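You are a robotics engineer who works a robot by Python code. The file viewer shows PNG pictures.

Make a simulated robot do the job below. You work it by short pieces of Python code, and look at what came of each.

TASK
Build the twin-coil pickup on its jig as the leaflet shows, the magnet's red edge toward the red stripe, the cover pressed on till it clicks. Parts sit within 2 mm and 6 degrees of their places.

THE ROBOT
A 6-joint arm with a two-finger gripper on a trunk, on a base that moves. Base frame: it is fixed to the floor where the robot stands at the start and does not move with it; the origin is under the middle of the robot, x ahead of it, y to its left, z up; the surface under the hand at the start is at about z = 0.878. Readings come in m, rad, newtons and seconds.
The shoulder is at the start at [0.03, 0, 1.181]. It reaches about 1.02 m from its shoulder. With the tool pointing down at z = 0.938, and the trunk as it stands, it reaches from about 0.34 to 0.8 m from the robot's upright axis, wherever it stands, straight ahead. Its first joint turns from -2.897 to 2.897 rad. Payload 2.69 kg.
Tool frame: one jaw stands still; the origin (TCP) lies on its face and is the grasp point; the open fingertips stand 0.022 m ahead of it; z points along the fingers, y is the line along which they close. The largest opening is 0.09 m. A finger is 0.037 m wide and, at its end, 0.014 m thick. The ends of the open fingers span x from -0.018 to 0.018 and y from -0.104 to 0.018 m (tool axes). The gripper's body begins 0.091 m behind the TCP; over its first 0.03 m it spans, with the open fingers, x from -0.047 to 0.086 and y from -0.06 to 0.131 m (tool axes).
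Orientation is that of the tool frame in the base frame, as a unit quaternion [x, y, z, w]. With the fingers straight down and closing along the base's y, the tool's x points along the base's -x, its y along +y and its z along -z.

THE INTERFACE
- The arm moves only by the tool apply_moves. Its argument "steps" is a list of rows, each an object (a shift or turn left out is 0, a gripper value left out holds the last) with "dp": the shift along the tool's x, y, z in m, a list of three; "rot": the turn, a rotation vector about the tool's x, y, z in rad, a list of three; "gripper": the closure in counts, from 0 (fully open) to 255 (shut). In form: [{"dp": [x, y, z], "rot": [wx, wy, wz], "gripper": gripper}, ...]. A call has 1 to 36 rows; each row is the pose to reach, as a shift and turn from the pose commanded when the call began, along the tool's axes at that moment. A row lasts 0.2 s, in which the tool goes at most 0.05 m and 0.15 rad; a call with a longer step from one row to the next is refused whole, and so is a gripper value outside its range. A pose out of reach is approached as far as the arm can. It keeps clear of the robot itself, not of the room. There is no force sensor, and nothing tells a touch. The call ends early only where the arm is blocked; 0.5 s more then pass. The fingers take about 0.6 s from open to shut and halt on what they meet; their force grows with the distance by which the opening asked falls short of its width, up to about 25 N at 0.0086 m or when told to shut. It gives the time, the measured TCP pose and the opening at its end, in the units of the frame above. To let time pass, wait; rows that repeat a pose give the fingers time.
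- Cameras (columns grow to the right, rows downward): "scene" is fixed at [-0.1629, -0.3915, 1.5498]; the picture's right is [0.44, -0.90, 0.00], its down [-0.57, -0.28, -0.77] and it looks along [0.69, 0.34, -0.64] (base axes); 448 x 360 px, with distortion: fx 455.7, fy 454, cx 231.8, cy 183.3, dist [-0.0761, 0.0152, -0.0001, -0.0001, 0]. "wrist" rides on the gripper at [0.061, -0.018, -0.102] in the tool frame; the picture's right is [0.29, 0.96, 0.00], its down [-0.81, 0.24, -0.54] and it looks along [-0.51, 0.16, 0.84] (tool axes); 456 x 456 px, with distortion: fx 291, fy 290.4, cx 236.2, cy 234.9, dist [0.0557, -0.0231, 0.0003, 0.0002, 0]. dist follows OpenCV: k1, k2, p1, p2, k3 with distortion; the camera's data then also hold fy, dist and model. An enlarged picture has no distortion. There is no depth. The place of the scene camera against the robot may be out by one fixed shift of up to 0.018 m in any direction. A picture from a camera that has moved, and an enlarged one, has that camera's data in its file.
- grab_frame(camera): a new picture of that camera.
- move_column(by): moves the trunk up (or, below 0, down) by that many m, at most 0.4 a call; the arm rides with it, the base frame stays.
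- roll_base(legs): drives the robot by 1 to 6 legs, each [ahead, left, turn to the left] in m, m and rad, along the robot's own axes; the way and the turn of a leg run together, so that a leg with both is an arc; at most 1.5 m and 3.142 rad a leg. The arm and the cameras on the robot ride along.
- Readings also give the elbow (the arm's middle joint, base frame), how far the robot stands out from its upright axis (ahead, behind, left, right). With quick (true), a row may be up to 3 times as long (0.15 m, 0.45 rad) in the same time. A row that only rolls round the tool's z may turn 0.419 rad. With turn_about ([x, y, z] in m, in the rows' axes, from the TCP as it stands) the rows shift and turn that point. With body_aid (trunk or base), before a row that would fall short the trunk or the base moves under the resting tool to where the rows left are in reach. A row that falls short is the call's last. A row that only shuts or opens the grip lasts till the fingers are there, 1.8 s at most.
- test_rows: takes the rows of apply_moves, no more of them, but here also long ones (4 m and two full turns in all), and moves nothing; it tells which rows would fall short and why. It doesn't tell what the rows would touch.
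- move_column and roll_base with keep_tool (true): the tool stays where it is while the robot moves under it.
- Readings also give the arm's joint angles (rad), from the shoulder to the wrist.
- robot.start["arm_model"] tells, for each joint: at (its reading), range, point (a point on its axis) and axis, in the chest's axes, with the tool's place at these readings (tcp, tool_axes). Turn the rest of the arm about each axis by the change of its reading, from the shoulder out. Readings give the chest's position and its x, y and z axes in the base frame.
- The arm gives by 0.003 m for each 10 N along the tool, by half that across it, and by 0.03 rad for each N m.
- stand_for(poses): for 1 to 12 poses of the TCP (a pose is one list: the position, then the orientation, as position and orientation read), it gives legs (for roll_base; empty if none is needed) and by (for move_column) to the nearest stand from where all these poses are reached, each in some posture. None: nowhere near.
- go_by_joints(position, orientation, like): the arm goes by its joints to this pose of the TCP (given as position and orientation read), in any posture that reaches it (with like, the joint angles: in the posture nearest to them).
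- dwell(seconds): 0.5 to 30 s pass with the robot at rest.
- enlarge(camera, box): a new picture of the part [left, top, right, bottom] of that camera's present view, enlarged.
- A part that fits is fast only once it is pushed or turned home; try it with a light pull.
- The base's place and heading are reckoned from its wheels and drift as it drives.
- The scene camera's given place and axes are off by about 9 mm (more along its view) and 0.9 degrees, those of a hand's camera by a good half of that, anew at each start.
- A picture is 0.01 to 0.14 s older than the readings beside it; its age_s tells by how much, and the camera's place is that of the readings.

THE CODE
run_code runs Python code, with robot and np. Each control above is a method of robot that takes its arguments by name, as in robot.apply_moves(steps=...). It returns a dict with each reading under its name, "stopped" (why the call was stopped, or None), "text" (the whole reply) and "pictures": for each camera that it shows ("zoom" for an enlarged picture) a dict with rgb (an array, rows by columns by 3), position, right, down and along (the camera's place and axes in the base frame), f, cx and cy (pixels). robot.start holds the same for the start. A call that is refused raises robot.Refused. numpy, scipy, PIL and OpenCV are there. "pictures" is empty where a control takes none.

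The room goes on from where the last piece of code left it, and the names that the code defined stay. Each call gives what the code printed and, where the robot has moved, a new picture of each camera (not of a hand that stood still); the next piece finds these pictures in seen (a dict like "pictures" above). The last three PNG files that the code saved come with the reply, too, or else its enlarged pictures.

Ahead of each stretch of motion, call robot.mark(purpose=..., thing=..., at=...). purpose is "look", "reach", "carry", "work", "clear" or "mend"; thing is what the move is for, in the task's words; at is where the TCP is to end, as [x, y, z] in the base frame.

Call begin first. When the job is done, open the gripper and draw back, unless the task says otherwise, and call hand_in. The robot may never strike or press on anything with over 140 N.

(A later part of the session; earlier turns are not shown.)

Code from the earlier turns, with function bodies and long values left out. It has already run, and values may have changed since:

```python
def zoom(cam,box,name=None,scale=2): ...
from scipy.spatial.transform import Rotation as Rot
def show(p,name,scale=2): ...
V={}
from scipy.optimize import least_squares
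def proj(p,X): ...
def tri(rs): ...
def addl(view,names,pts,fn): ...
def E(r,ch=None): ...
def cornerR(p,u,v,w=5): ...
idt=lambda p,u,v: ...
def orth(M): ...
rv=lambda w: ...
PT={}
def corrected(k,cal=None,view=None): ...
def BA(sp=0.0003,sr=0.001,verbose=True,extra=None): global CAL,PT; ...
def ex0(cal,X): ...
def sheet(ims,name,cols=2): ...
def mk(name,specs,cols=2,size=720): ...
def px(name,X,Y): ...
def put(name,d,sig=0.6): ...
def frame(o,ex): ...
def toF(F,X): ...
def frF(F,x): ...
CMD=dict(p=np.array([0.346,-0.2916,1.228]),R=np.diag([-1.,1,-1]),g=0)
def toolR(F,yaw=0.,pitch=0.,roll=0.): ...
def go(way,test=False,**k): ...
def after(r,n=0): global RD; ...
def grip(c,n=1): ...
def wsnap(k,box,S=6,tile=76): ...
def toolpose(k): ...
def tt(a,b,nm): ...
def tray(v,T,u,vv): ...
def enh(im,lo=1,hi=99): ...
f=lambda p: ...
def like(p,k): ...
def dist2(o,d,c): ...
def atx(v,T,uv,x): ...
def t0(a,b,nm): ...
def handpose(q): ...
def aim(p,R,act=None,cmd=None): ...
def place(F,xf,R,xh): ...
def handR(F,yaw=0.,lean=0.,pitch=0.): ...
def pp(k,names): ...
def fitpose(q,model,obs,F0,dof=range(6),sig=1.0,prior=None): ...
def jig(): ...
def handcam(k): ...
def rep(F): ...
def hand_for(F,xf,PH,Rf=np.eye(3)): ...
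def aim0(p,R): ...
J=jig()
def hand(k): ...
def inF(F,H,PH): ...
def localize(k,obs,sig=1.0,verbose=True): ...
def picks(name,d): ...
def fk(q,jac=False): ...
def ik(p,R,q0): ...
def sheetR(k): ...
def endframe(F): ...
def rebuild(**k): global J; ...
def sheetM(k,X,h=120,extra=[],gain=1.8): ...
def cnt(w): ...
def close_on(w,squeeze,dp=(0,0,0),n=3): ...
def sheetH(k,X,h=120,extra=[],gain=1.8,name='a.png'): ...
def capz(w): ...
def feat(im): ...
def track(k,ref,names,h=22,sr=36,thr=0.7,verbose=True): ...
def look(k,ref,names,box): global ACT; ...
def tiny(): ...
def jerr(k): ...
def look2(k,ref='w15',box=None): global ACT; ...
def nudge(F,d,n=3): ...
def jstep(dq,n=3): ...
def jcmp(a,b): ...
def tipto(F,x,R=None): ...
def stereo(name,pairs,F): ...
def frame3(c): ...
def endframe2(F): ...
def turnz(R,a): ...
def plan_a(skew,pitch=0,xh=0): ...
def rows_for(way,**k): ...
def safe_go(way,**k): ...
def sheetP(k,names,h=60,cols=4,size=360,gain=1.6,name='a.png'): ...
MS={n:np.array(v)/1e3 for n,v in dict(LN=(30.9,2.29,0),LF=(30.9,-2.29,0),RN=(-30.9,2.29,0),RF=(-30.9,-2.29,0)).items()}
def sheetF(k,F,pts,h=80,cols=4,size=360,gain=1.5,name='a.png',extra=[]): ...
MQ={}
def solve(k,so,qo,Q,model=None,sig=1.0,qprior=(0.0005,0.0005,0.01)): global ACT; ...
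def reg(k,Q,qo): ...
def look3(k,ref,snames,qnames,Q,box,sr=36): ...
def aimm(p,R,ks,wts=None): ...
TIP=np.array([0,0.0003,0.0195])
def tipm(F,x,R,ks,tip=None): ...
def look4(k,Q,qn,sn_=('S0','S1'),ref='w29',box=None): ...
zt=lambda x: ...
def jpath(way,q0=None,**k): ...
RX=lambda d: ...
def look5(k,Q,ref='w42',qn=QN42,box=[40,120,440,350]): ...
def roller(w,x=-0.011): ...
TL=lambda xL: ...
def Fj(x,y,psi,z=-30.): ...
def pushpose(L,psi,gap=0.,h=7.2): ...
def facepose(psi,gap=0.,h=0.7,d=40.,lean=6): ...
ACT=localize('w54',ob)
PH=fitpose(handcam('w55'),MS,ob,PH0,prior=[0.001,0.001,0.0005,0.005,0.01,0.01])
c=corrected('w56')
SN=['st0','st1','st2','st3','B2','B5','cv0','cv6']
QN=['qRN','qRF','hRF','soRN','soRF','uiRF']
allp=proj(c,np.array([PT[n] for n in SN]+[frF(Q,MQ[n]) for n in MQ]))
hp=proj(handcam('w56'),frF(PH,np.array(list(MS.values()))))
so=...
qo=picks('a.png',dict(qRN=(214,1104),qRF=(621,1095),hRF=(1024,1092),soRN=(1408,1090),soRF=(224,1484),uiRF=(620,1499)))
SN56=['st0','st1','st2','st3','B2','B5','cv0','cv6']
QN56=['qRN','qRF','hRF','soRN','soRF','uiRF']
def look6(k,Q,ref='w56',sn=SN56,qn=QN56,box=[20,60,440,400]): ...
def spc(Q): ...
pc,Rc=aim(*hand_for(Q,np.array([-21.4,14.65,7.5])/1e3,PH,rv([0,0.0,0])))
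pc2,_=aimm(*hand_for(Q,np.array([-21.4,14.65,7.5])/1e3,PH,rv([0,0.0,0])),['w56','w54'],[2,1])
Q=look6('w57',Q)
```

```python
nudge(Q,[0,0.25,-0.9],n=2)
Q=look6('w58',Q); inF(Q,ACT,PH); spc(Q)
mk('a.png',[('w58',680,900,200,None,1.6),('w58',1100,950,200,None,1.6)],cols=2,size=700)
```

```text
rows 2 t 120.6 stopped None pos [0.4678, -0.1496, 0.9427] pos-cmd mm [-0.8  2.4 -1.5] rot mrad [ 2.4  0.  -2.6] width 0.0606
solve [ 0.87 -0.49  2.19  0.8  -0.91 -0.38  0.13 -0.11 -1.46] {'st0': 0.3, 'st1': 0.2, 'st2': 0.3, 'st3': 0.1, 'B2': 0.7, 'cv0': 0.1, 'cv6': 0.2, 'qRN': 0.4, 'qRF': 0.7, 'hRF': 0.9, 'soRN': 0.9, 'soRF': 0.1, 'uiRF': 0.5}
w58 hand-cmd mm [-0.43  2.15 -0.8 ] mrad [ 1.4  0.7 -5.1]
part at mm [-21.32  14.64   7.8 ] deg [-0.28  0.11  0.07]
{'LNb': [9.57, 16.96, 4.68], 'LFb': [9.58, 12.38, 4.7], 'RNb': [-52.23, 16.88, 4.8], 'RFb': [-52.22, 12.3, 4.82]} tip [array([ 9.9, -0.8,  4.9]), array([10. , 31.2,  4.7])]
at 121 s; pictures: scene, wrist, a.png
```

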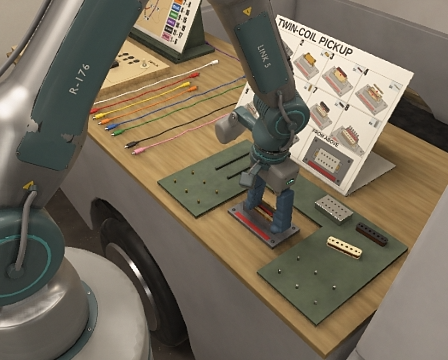

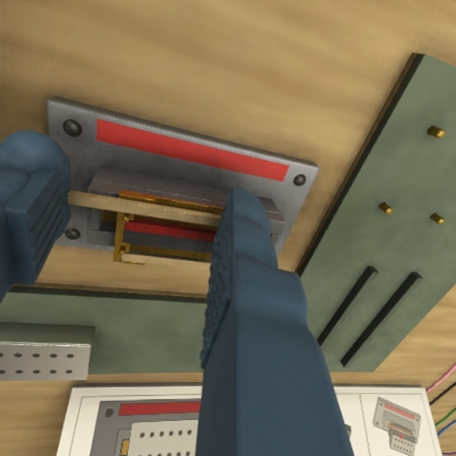

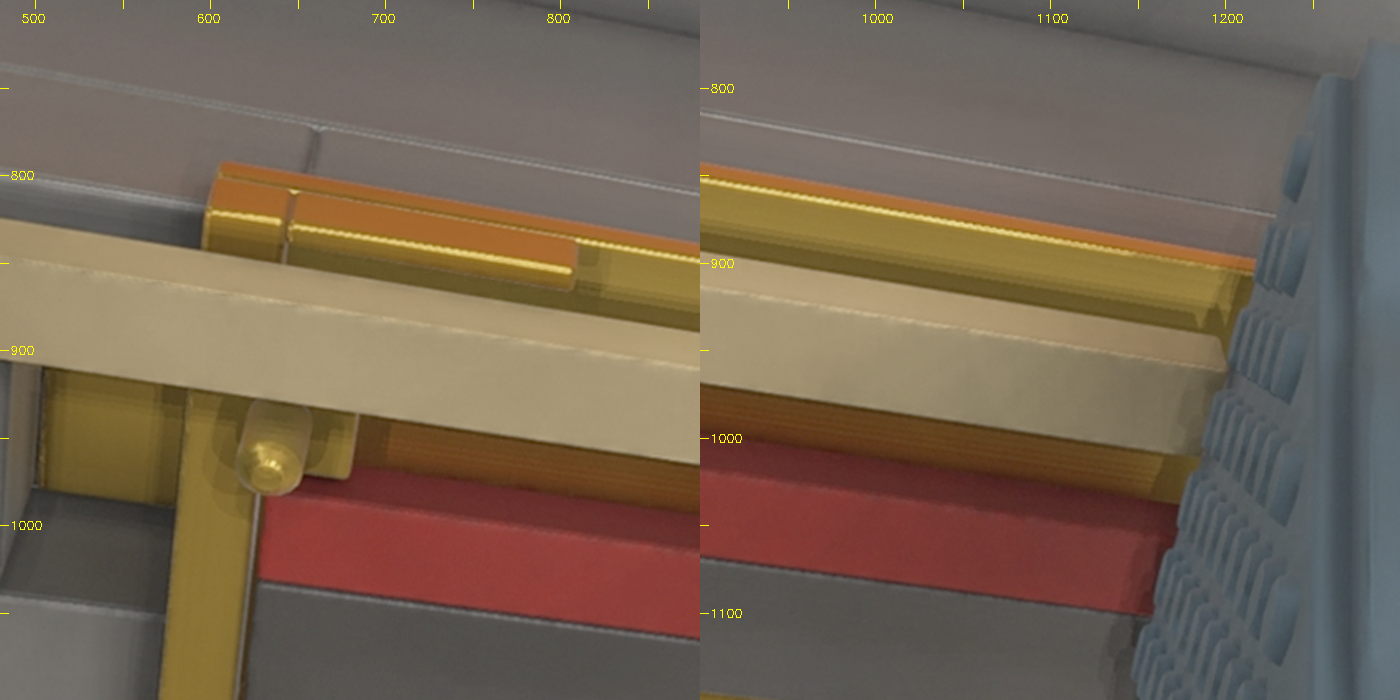

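```python
robot.mark(purpose='clear',thing='second spacer',at=[float(x) for x in CMD['p']])
grip(cnt(0.067))
Q=look6('w59',Q)
c=corrected('w59')
TR=lambda xR: rv([0,np.arctan2(2.7,31.4-(-xR-61.8)),0])
S0=(frF(Q,np.array([-21.8,14.65,6.37])/1e3),Q[1]@TR(-52.7))
P={n:proj(c,frF(S0,MS[n])) for n in MS}; A_=np.array(list(P.values()))
show(V['w59'],'b.png',0.5)
mk('a.png',[('w59',*P['RN'],80,A_,1.5),('w59',*P['LN'],80,A_,1.5)],cols=2,size=640)
```

```text
rows 1 t 121.4 stopped None pos [0.4672, -0.1495, 0.945] pos-cmd mm [-1.4  2.5  0.8] rot mrad [ 2.4  0.  -2.6] width 0.0662
solve [ 0.03  0.42  0.05  0.52 -0.13  1.08 -0.02  0.06  0.84] {'st0': 0.2, 'st1': 0.2, 'st2': 0.1, 'st3': 0.2, 'B2': 0.6, 'cv0': 0.1, 'cv6': 0.2, 'qRN': 0.9, 'qRF': 0.7, 'hRF': 1.0, 'soRN': 0.5, 'soRF': 0.6, 'uiRF': 0.6}
w59 hand-cmd mm [-0.35  2.42 -0.91] mrad [ 2.7  1.3 -5. ]
at 121 s; pictures: scene, wrist, b.png, a.png
```

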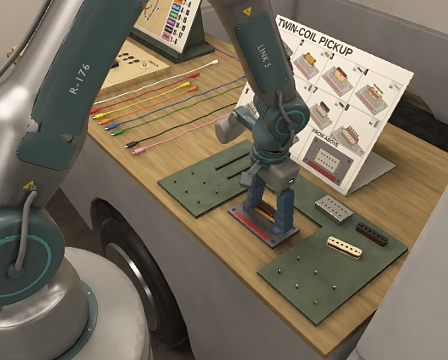

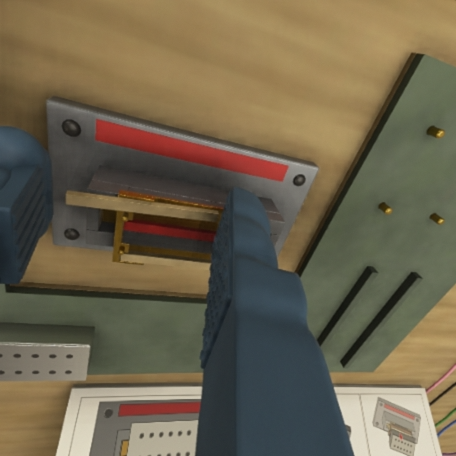

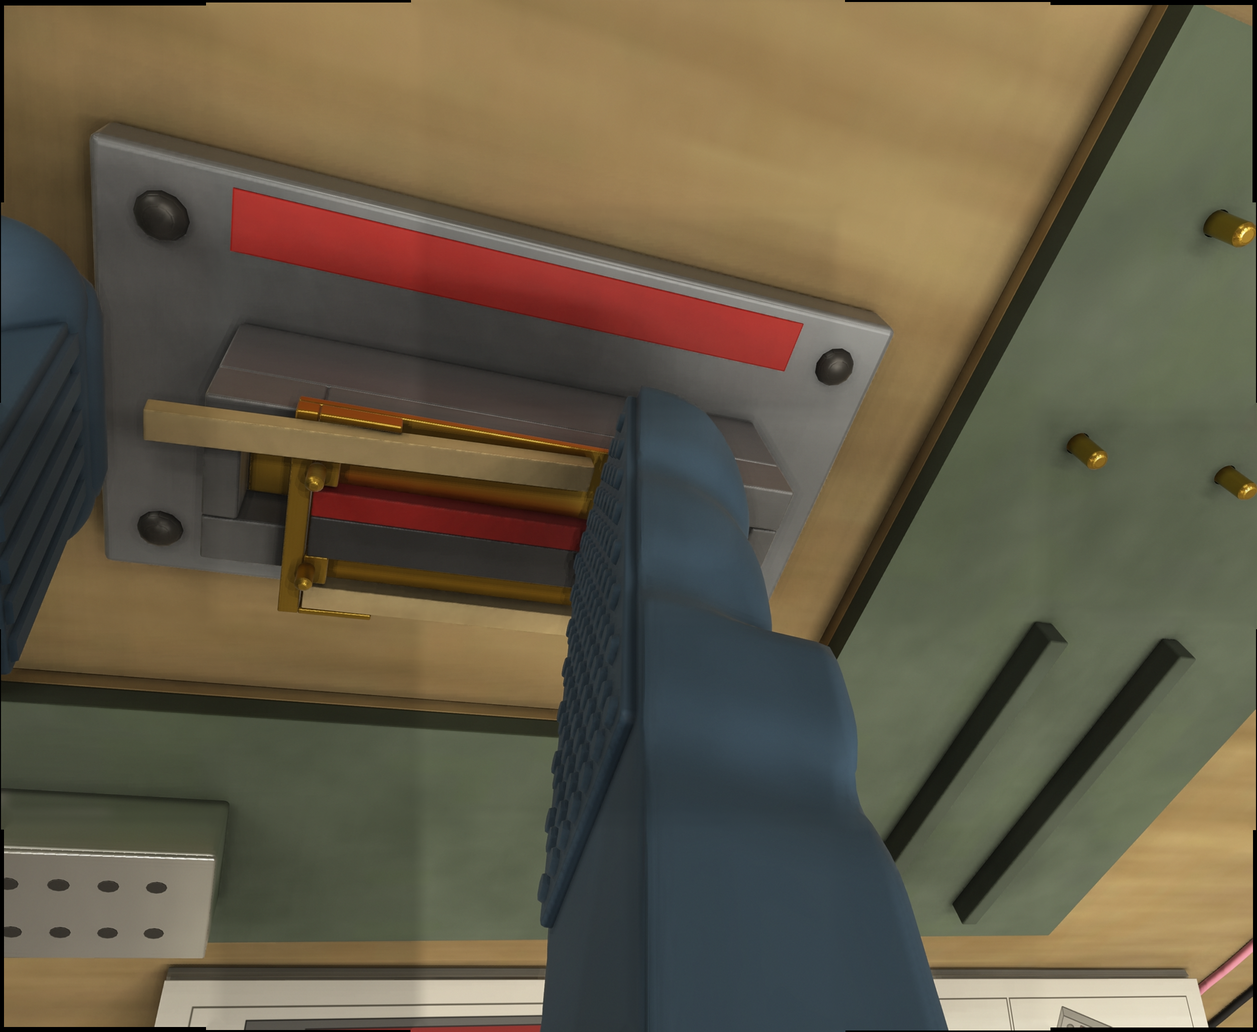

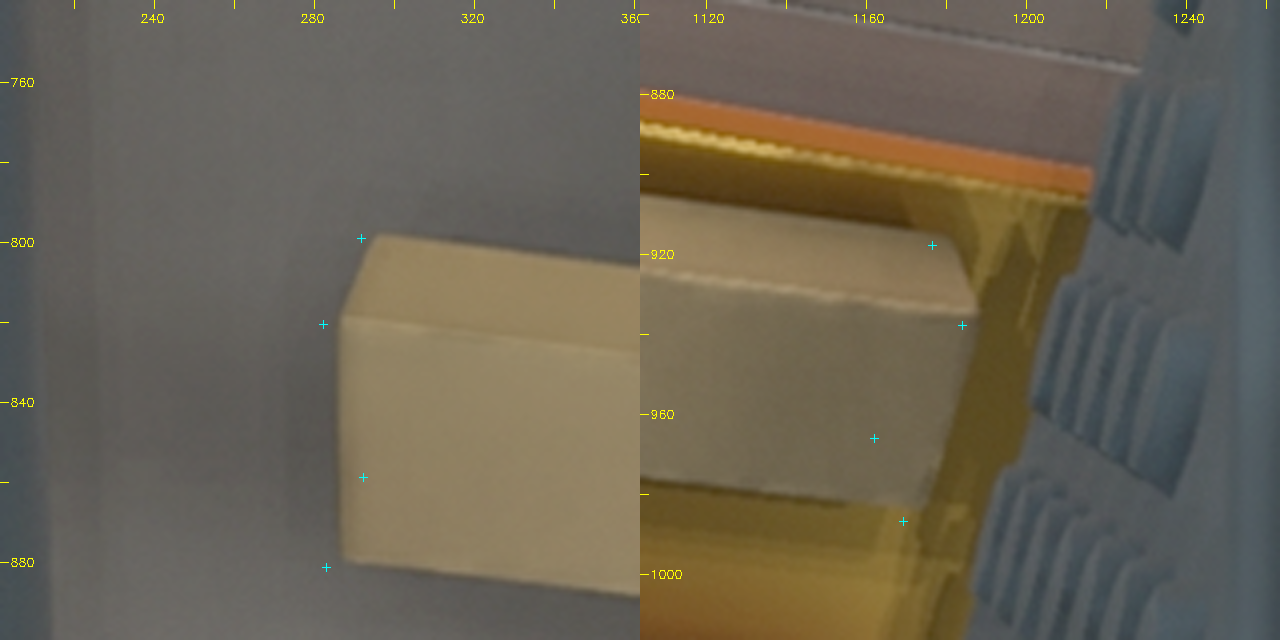

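```python
so=picks('a.png',dict(RN=(340,315),RF=(342,562),RNb=(377,234),LN=(979,313),LF=(925,508),LNb=(945,235)))
S1=fitpose(c,MS,so,S0,dof=[0,1,5])
for n in ('LF','LN','RF','RN'): print(n,np.round(toF(Q,frF(S1,MS[n]))*1e3,2))
Rp=handR(endframe(Q),lean=11.4)
ks=['w57','w58','w59']
p1,R1=tipm(Q,[-62.0,16.0,11.0],Rp,ks,tip=roller(0.066))
p2,R2=tipm(Q,[-48.6,16.2,11.0],Rp,ks,tip=roller(0.066))
robot.mark(purpose='work',thing='second spacer',at=[float(x) for x in p2])
safe_go([(p1,R1,None,0.003),(p2,R2,None,0.002)])
Q=look6('w60',Q)
print('roller',toF(Q,frF(ACT,roller(RD['gripper_width'])))*1e3,'tip',toF(Q,frF(ACT,np.array([-0.018,0.0003,0.0195])))*1e3, toF(J,Q[0])*1e3)
c=corrected('w60')
S0=(frF(Q,np.array([-11.8,14.65,5.93])/1e3),Q[1]@TR(-42.7))
P={n:proj(c,frF(S0,MS[n])) for n in MS}; A_=np.r_[np.array(list(P.values())),proj(c,frF(Q,np.array([MQ['siLN'],MQ['soLN']])))]
mk('a.png',[('w60',*P['RN'],80,A_,1.5),('w60',*P['LN'],80,A_,1.5)],cols=2,size=640)
```

```text
fit rms px 0.60 delta [0.25 0.23 2.63]
LF [ 9.29 12.67  4.3 ]
LN [ 9.28 17.25  4.3 ]
RF [-52.38  12.51   8.41]
RN [-52.39  17.09   8.41]
rows 13 t 124.4 stopped None pos [0.4636, -0.1321, 0.9505] pos-cmd mm [-0.5  0.8  1.1] rot mrad [-2.9  0.7  3. ] width 0.0662
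solve [-1.22  0.31  0.16 -0.24 -1.25  0.18  0.06  0.01 -1.65] {'st0': 0.3, 'st1': 4.1, 'st2': 0.6, 'st3': 0.6, 'B2': 0.1, 'B5': 0.8, 'cv0': 0.4, 'cv6': 0.6, 'qRN': 7.1, 'qRF': 0.8, 'hRF': 0.6, 'soRF': 0.6, 'uiRF': 1.0}
w60 hand-cmd mm [-0.62  1.77 -0.72] mrad [-2.6 -0.2  0.4]
roller [-49.357   15.665   11.5728] tip [25.5797  9.1728 10.2428] [-0.2219  0.1925  0.1   ]
at 124 s; pictures: scene, wrist, a.png
```

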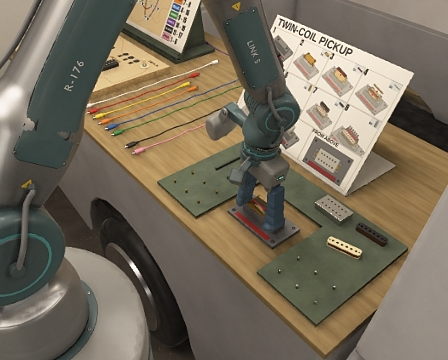

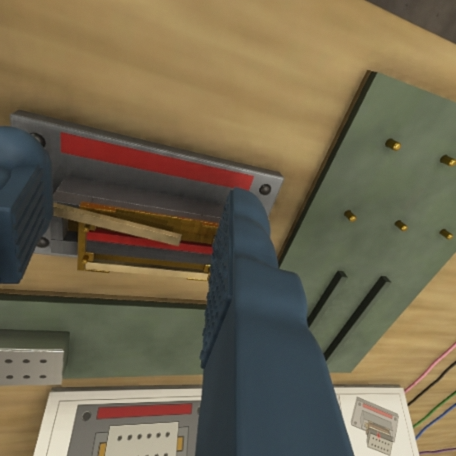

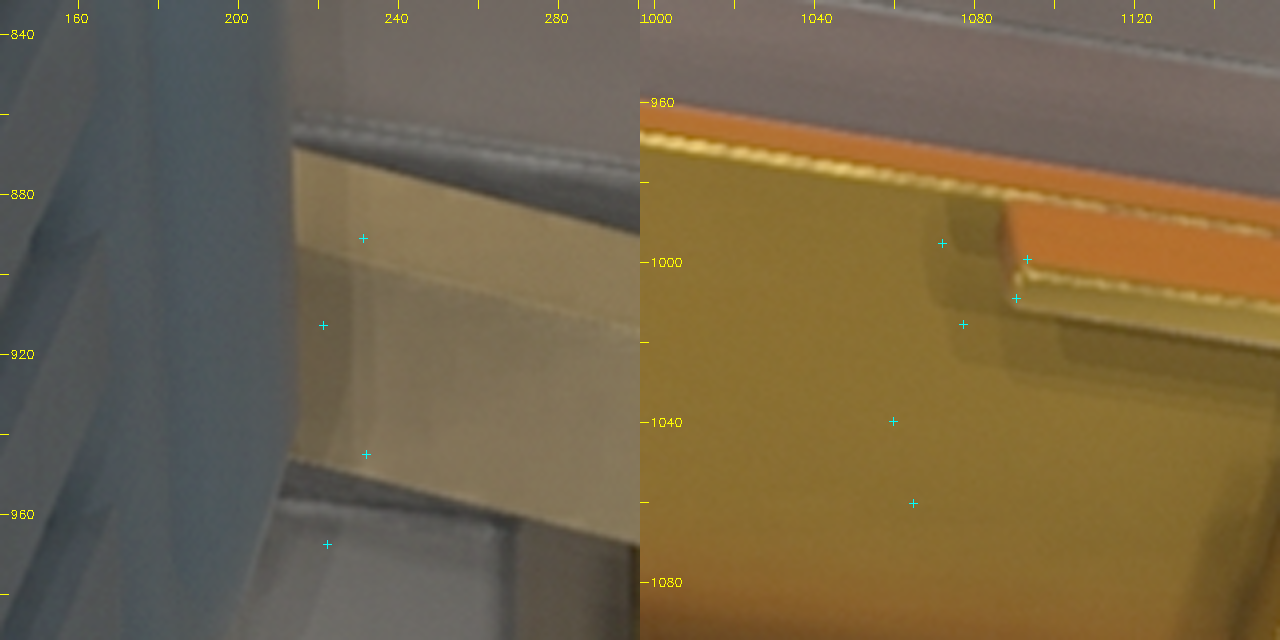

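```python
mk('a.png',[('w60',700,1050,600,None,1.5)],cols=1,size=1300)
p=zoom('scene',[235,180,295,230],'b.png',2)
```

```text
at 124 s; pictures: a.png, b.png
```

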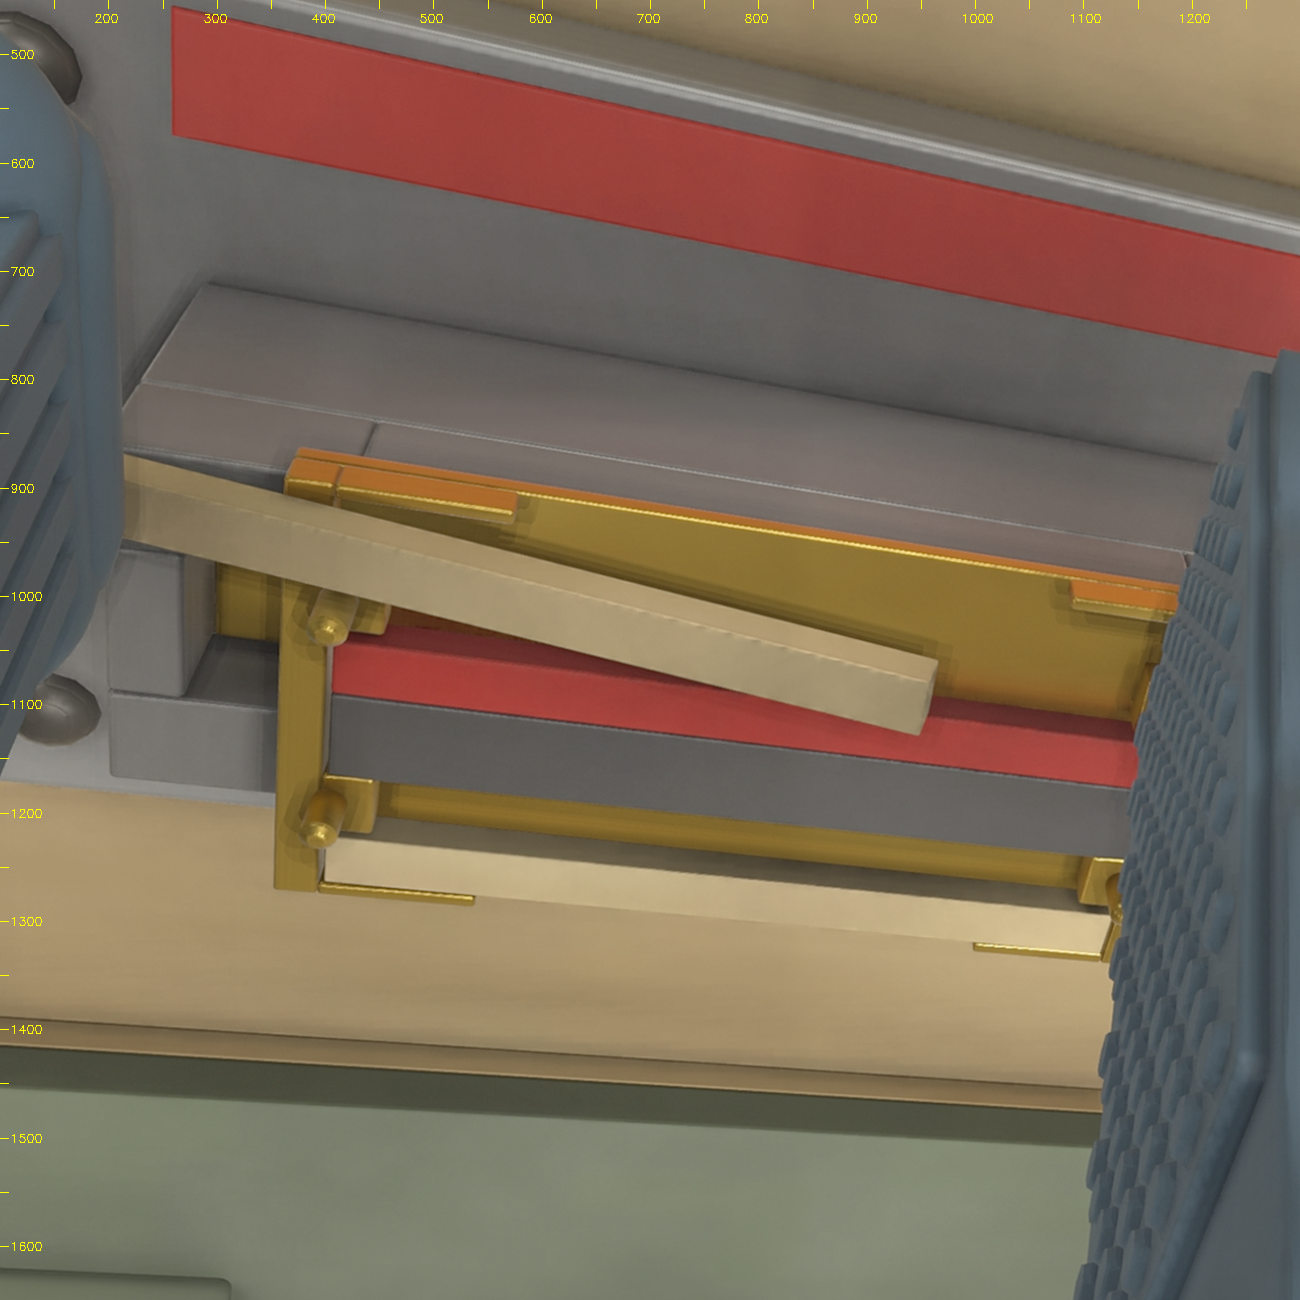

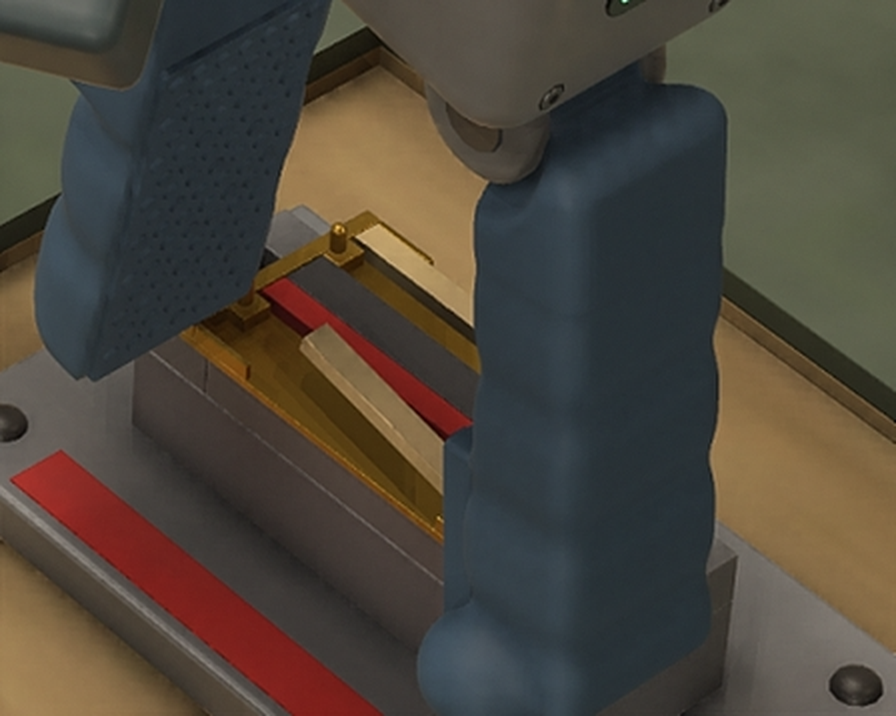

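```python
mk('a.png',[('w60',940,1090,60,None,1.6),('w60',250,920,60,None,1.6)],cols=2,size=640)
```

```text
at 124 s; pictures: a.png
```

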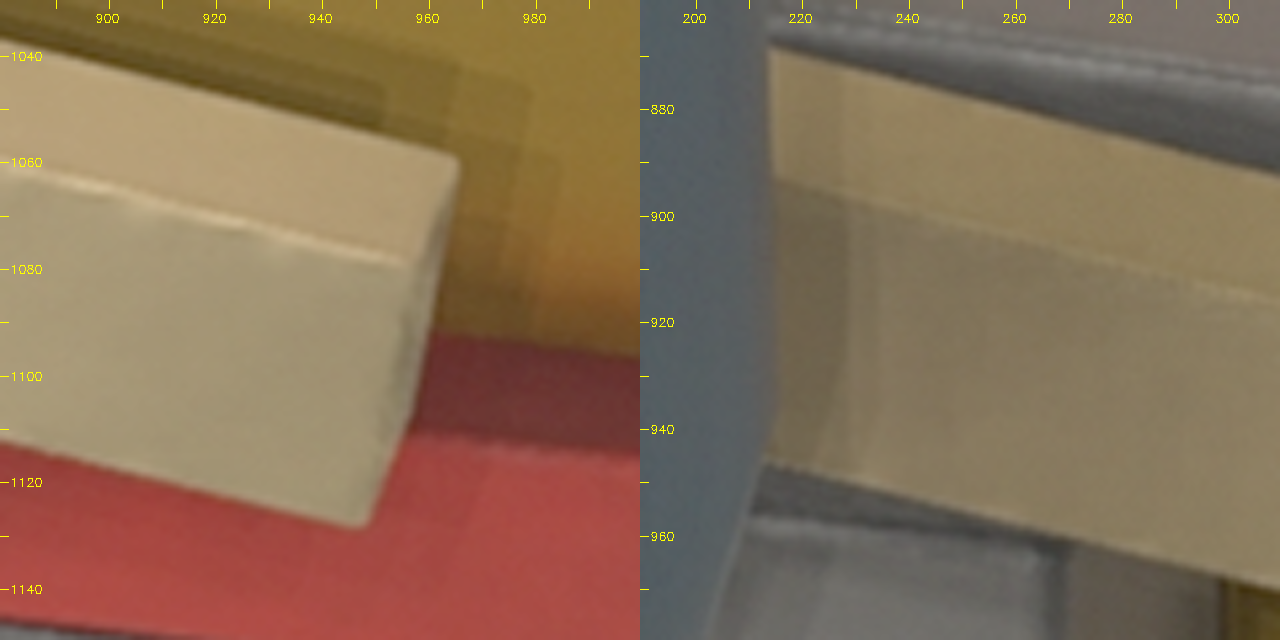

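```python
pk=picks('a.png',dict(LNb=(459,159),LN=(409,263),LF=(367,528),LFb=(413,417),e1=(771,47),e2=(1279,177),e3=(775,178),e4=(1279,303),e5=(766,460),e6=(1279,590)))
def mkS(x):
    R=Q[1]@rv([0,0,x[2]])@rv([0,x[3],0])@rv([x[4],0,0])
    piv=frF(Q,np.array([-0.0344,x[1],0.00395]))
    return piv+R@np.array([x[0],0,0.00305]),R
def ld(a,b,p): d=b-a; return (d[0]*(p[1]-a[1])-d[1]*(p[0]-a[0]))/np.linalg.norm(d)
def f(x):
    S=mkS(x); P={n:proj(c,frF(S,MS[n])) for n in MS}
    r=[P[n]-pk[n] for n in ('LNb','LN','LF','LFb')]
    r.append([ld(P['RNb'],P['LNb'],pk[e]) for e in ('e1','e2')]+[ld(P['RN'],P['LN'],pk[e]) for e in ('e3','e4')]+[ld(P['RF'],P['LF'],pk[e]) for e in ('e5','e6')]+[x[4]/0.005])
    return np.concatenate(r)
s=least_squares(f,[0.015,0.0146,0,-0.2,0],x_scale=[1e-3,1e-3,.01,.01,.01]); print(s.x,np.round(s.fun,1)); S1=mkS(s.x)
for n in MS: print(n,np.round(toF(Q,frF(S1,MS[n]))*1e3,2))
tiny()
```

```text
[ 0.0141  0.0147  0.0489 -0.2726 -0.0015] [ 0.5 -1.2  0.4  0.9 -0.8  0.8 -0.  -0.6  0.2  0.5 -0.1 -0.5 -0.3  0.  -0.3]
LN [ 7.99 19.08 19.01]
LF [ 8.21 14.51 19.02]
RN [-51.46  16.17   2.37]
RF [-51.23  11.6    2.38]
LFb [ 9.03 14.54 16.08]
RFb [-50.41  11.63  -0.56]
LNb [ 8.81 19.12 16.07]
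RNb [-50.63  16.21  -0.57]
at 124 s; pictures: z.png
```

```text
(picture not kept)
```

```python
robot.mark(purpose='mend',thing='second spacer',at=[float(x) for x in CMD['p']+Q[1]@np.array([-3,0.8,2])/1e3])
nudge(Q,[-3,0.8,2],n=3)
SN56=['st0','st2','st3','B2','B5','cv0','cv6']
Q=look6('w61',Q,sn=SN56,qn=['qRF','hRF','soRF','uiRF','soRN'])
print('roller',toF(Q,frF(ACT,roller(RD['gripper_width'])))*1e3)
mk('b.png',[('w61',700,1050,600,None,1.5)],cols=1,size=1200)
```

```text
rows 5 t 125.8 stopped None pos [0.4604, -0.135, 0.9529] pos-cmd mm [-1.8  0.3  1.5] rot mrad [-3.3 -1.3  2.8] width 0.0662
solve [-0.11 -0.01 -0.28 -0.81 -0.22  1.39  0.03 -0.08 -1.63] {'st0': 0.1, 'st2': 0.2, 'st3': 0.2, 'B2': 0.1, 'B5': 0.2, 'cv0': 0.3, 'cv6': 0.3, 'qRF': 0.3, 'hRF': 0.7, 'soRF': 0.9, 'uiRF': 0.1}
w61 hand-cmd mm [-1.02  1.11 -0.98] mrad [-1.9 -1.5  0.6]
roller [-53.1637  16.5226  13.2473]
at 126 s; pictures: scene, wrist, b.png
```

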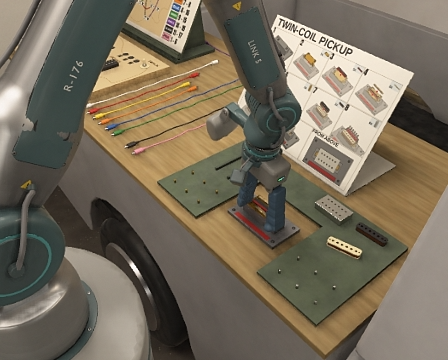

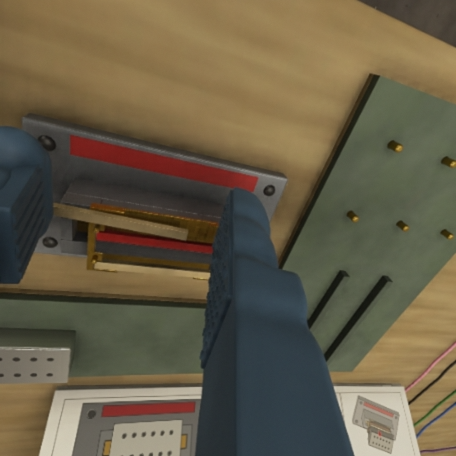

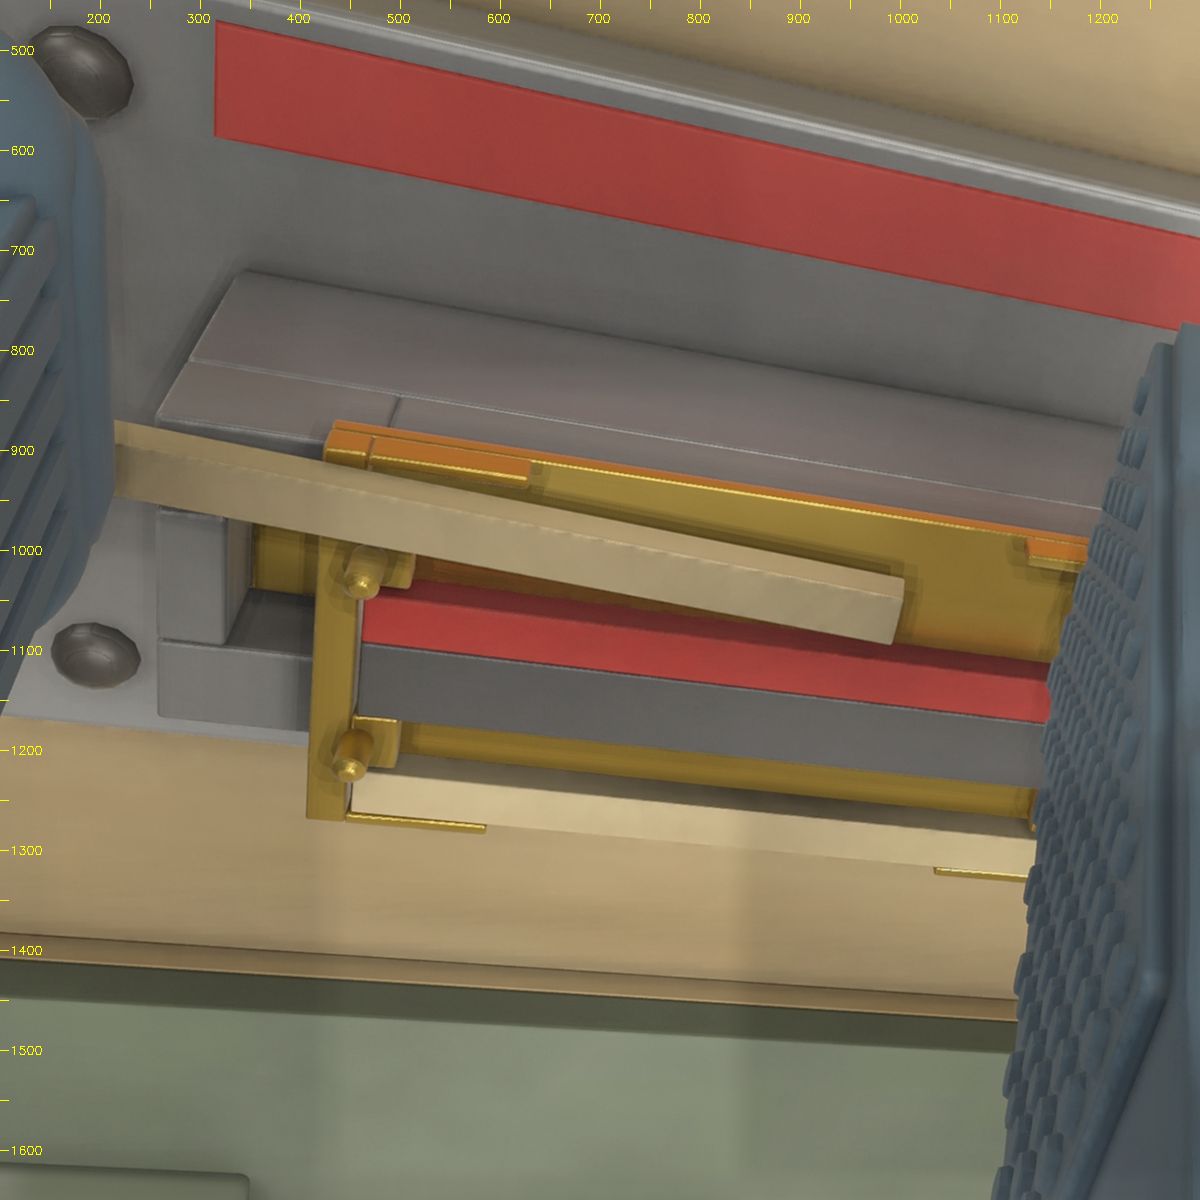

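```python
mk('a.png',[('w61',980,1060,60,None,1.6),('w61',250,920,60,None,1.6)],cols=2,size=640)
```

```text
at 126 s; pictures: a.png
```

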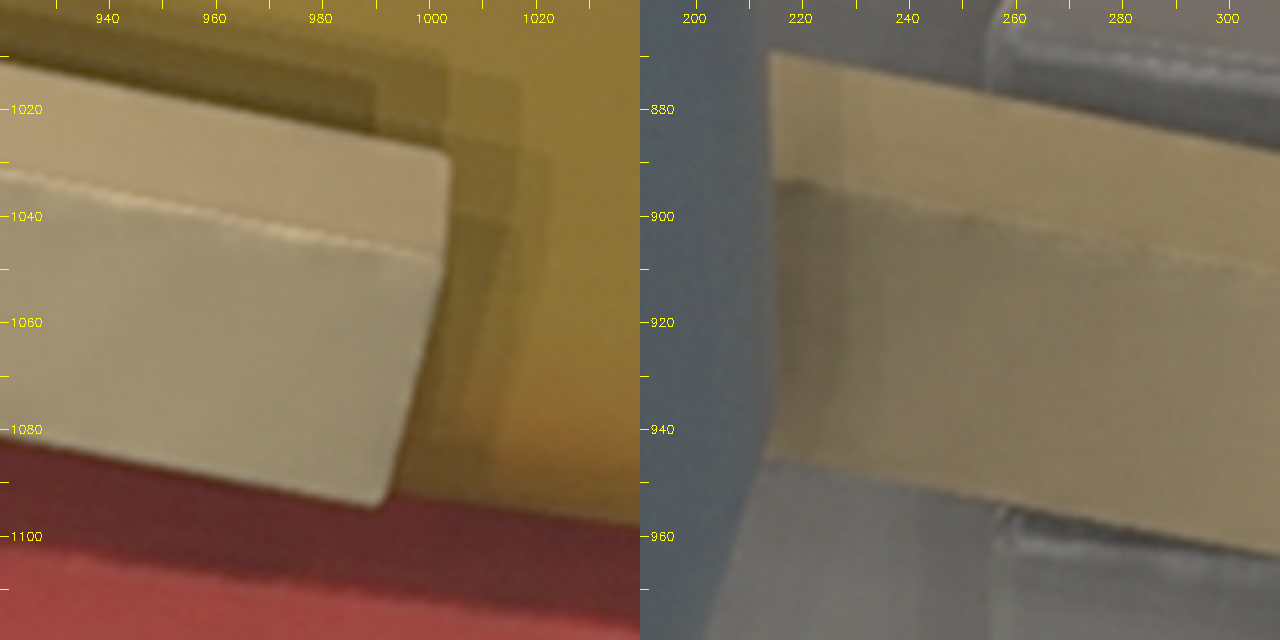

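```python
c=corrected('w61')
pk=picks('a.png',dict(LNb=(451,155),LN=(445,262),LF=(383,510),e1=(771,51),e2=(1279,153),e3=(775,176),e4=(1279,272),e5=(766,456),e6=(1279,556)))
def f(x):
    S=mkS(x); P={n:proj(c,frF(S,MS[n])) for n in MS}
    r=[P[n]-pk[n] for n in ('LNb','LN','LF')]
    r.append([ld(P['RNb'],P['LNb'],pk[e]) for e in ('e1','e2')]+[ld(P['RN'],P['LN'],pk[e]) for e in ('e3','e4')]+[ld(P['RF'],P['LF'],pk[e]) for e in ('e5','e6')]+[x[4]/0.005,(x[0]-0.0138)/0.0005])
    return np.concatenate(r)
s=least_squares(f,[0.015,0.0146,0,-0.2,0],x_scale=[1e-3,1e-3,.01,.01,.01]); print(s.x,np.round(s.fun,1)); S1=mkS(s.x)
for n in MS: print(n,np.round(toF(Q,frF(S1,MS[n]))*1e3,2))
tiny()
```

```text
[ 0.0129  0.0149  0.0001 -0.1019 -0.0003] [ 0.5 -0.3  0.1  0.3 -0.3 -0.1  0.4  0.3  0.4 -0.4 -0.5 -0.3 -0.1 -1.8]
LN [ 8.84 17.15 11.44]
LF [ 8.84 12.57 11.44]
RN [-52.64  17.14   5.15]
RF [-52.64  12.56   5.15]
LFb [ 9.15 12.57  8.4 ]
RFb [-52.33  12.56   2.12]
LNb [ 9.15 17.15  8.4 ]
RNb [-52.33  17.14   2.12]
at 126 s; pictures: z.png
```

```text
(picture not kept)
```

```python
Rp=handR(endframe(Q),lean=13.8)
ks=['w60','w61']
pa=CMD['p']+Q[1]@np.array([-7,-0.1,0.3])/1e3
p1,R1=tipm(Q,[-62.5,16.4,8.3],Rp,ks,tip=roller(0.066))
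robot.mark(purpose='mend',thing='second spacer',at=[float(x) for x in p1])
go([(pa,None,None,0.002),(p1,R1,None,0.002)])
def lookS(k,xR):
    global Q,c,S0
    Q=look6(k,Q,sn=SN56,qn=['qRF','hRF','soRF','uiRF','soRN'])
    print('roller',toF(Q,frF(ACT,roller(RD['gripper_width'])))*1e3,'tip',toF(Q,frF(ACT,np.array([-0.018,0.0003,0.0195])))*1e3, toF(J,Q[0])*1e3)
    c=corrected(k); a=np.arctan2(2.7,31.4+xR+61.8)
    S0=(frF(Q,np.array([xR+30.9,14.65,4.3+30.9*np.sin(a)])/1e3),Q[1]@rv([0,a,0]))
    P={n:proj(c,frF(S0,MS[n])) for n in MS}; A_=np.r_[np.array(list(P.values())),proj(c,frF(Q,np.array([MQ['siLN'],MQ['soLN']])))]
    mk('b.png',[(k,700,1050,600,None,1.5)],cols=1,size=900)
    mk('a.png',[(k,*P['RN'],80,A_,1.5),(k,*P['LN'],80,A_,1.5)],cols=2,size=640)
lookS('w62',-52.5)
```

```text
rows 7 t 127.7 stopped None pos [0.4572, -0.1447, 0.9508] pos-cmd mm [-1.3  0.6  1.3] rot mrad [1.9 4.5 3.4] width 0.0662
solve [ 0.12 -0.91 -0.28 -0.32  0.52  0.67 -0.22  0.14  6.4 ] {'st0': 0.1, 'st2': 0.2, 'st3': 0.2, 'B2': 0.3, 'B5': 0.2, 'cv0': 0.1, 'cv6': 0.1, 'qRF': 0.8, 'hRF': 2.1, 'soRF': 0.7, 'uiRF': 0.4}
w62 hand-cmd mm [-0.6   2.66 -1.82] mrad [4.5 3.9 1.7]
roller [-61.0695  17.0212   6.9764] tip [13.7588  9.6152  9.2784] [-0.4127  0.2515  0.1   ]
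at 128 s; pictures: scene, wrist, b.png, a.png
```

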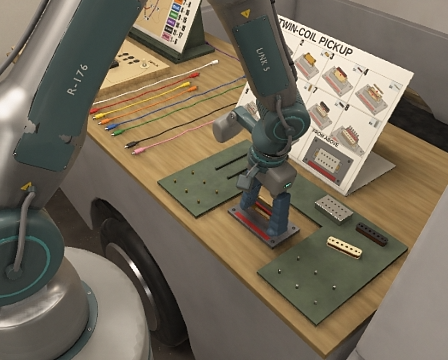

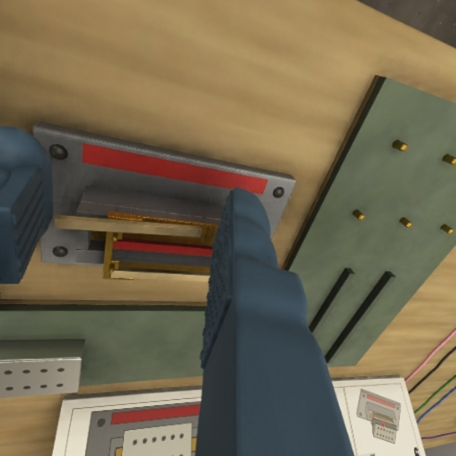

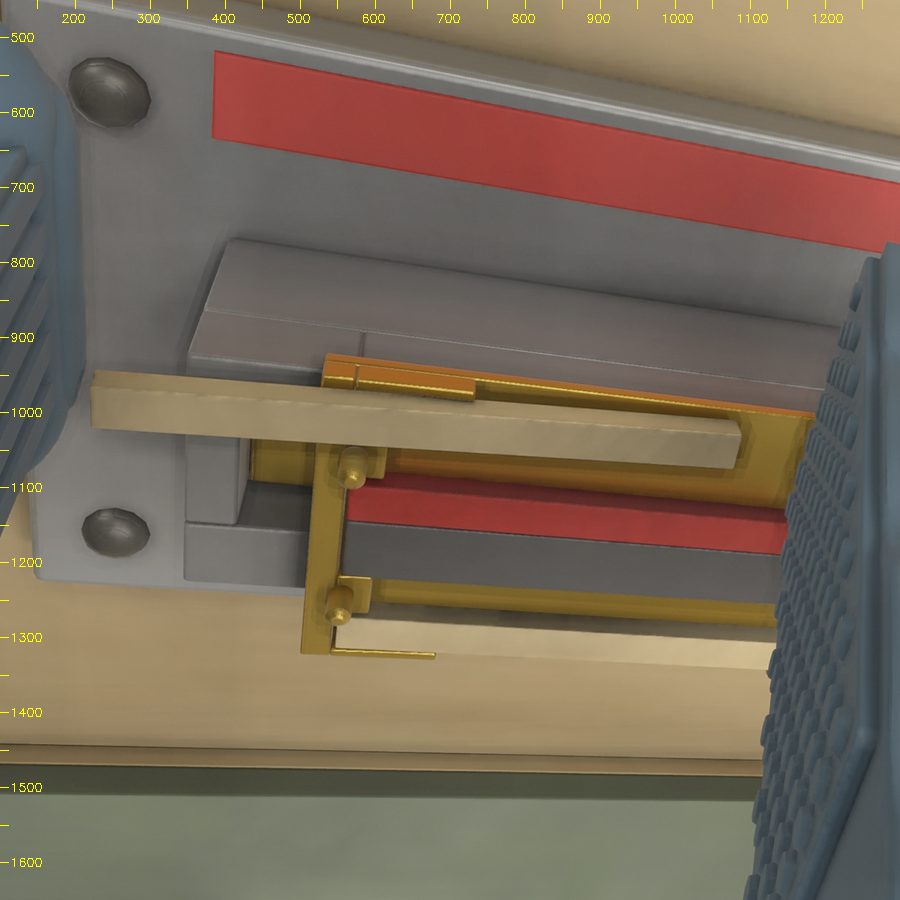

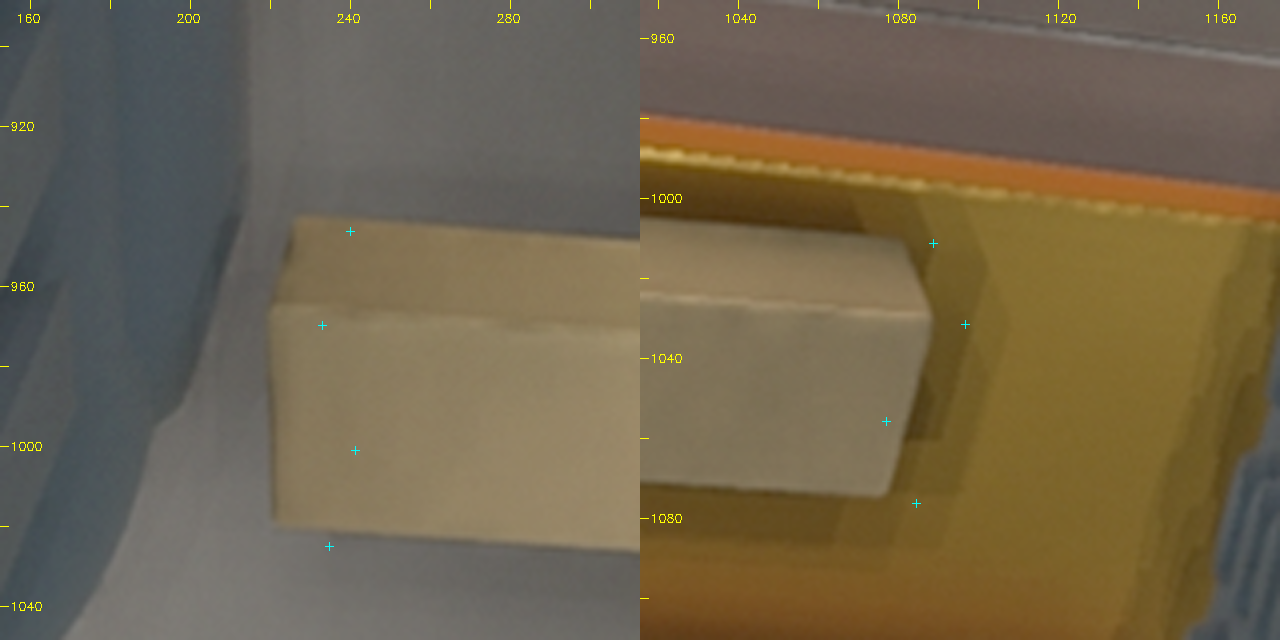

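```python
robot.mark(purpose='work',thing='second spacer',at=[float(x) for x in CMD['p']+Q[1]@np.array([11,0,0.3])/1e3])
go([(CMD['p']+Q[1]@np.array([11,-0.1,0.3])/1e3,None,None,0.002)])
lookS('w63',-43)
```

```text
rows 7 t 129.3 stopped None pos [0.4635, -0.1339, 0.9489] pos-cmd mm [ 0.5  1.4 -0.9] rot mrad [1.9 4.5 3.4] width 0.0662
solve [-0.96 -0.63  0.67 -0.62 -0.68 -0.71  0.22 -0.09 -4.76] {'st0': 0.1, 'st2': 0.2, 'st3': 0.1, 'B2': 0.3, 'B5': 0.2, 'cv0': 0.1, 'cv6': 0.2, 'qRF': 0.1, 'hRF': 0.8, 'soRF': 0.7, 'uiRF': 0.2}
w63 hand-cmd mm [ 0.45  2.27 -1.65] mrad [2.8 4.9 1.4]
roller [-50.3396  15.6706   7.573 ] tip [24.5254  8.5987  9.7283] [-0.1943  0.1662  0.1   ]
at 129 s; pictures: scene, wrist, b.png, a.png
```

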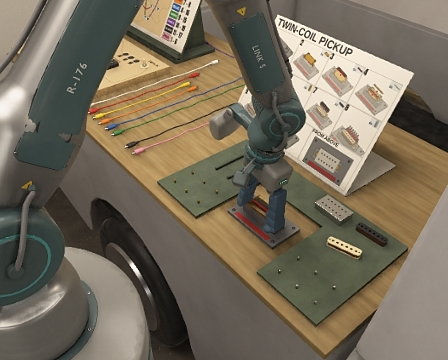

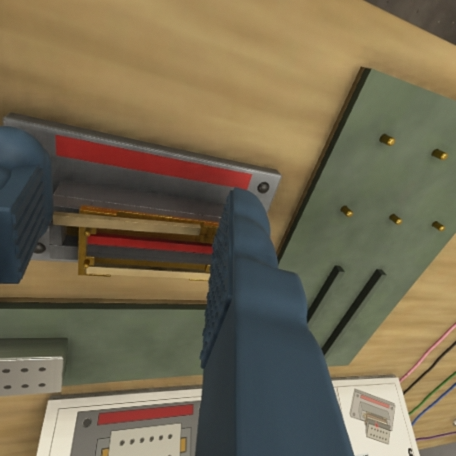

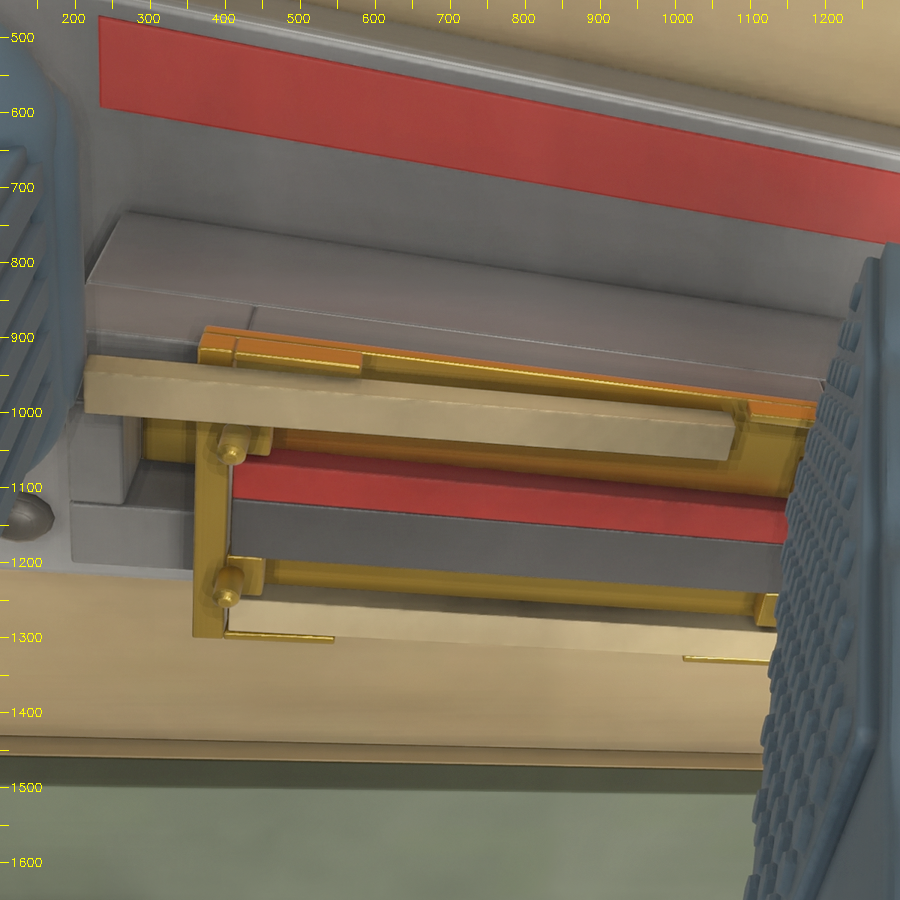

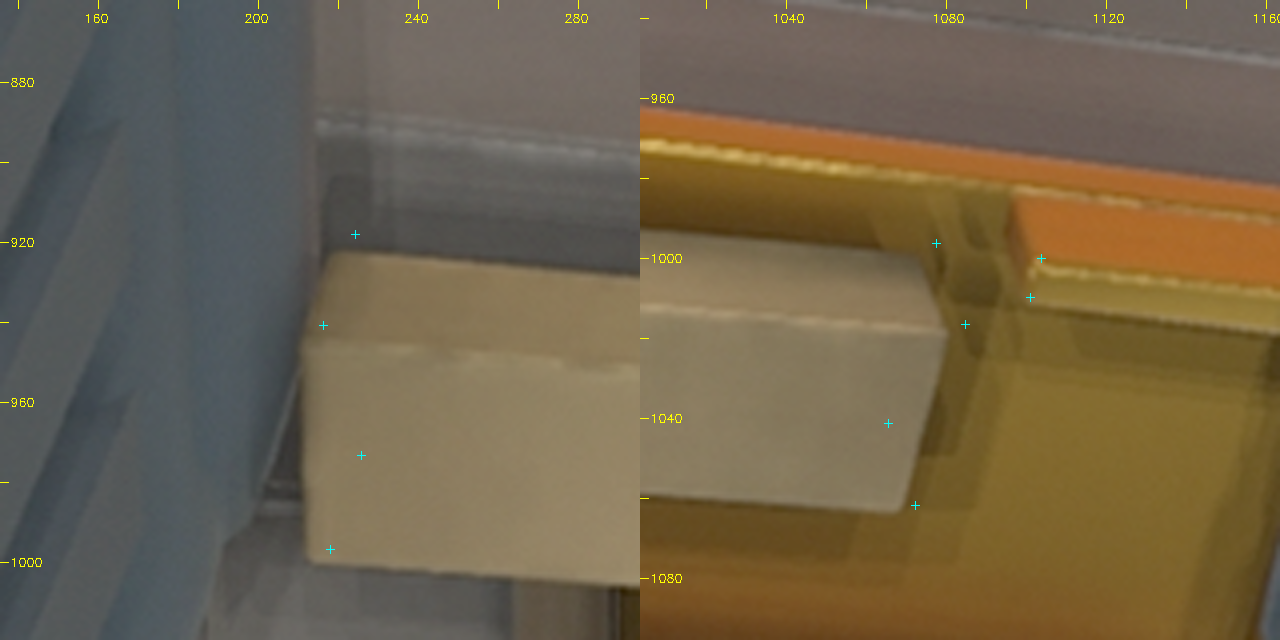

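```python
robot.mark(purpose='work',thing='second spacer',at=[float(x) for x in CMD['p']+Q[1]@np.array([7.8,0.2,0.3])/1e3])
go([(CMD['p']+Q[1]@np.array([7.8,0.2,0.3])/1e3,None,None,0.002)])
lookS('w64',-35.5)
```

```text
rows 5 t 130.6 stopped None pos [0.4662, -0.1277, 0.9498] pos-cmd mm [ 0.2  0.4 -0.3] rot mrad [1.9 4.5 3.4] width 0.0662
solve [-0.2  -0.52 -0.03 -0.83 -0.77 -1.21 -0.01 -0.03 -0.58] {'st0': 0.2, 'st3': 0.4, 'B2': 0.3, 'B5': 0.3, 'cv0': 0.1, 'cv6': 0.2, 'qRF': 0.3, 'hRF': 0.2, 'soRF': 0.4, 'uiRF': 0.4}
w64 hand-cmd mm [-0.26  1.76 -2.32] mrad [2.8 4.5 1.7]
roller [-43.2883  16.2846   7.1979] tip [31.5829  9.2831  9.3689] [-0.2081  0.1358  0.1   ]
at 131 s; pictures: scene, wrist, b.png, a.png
```

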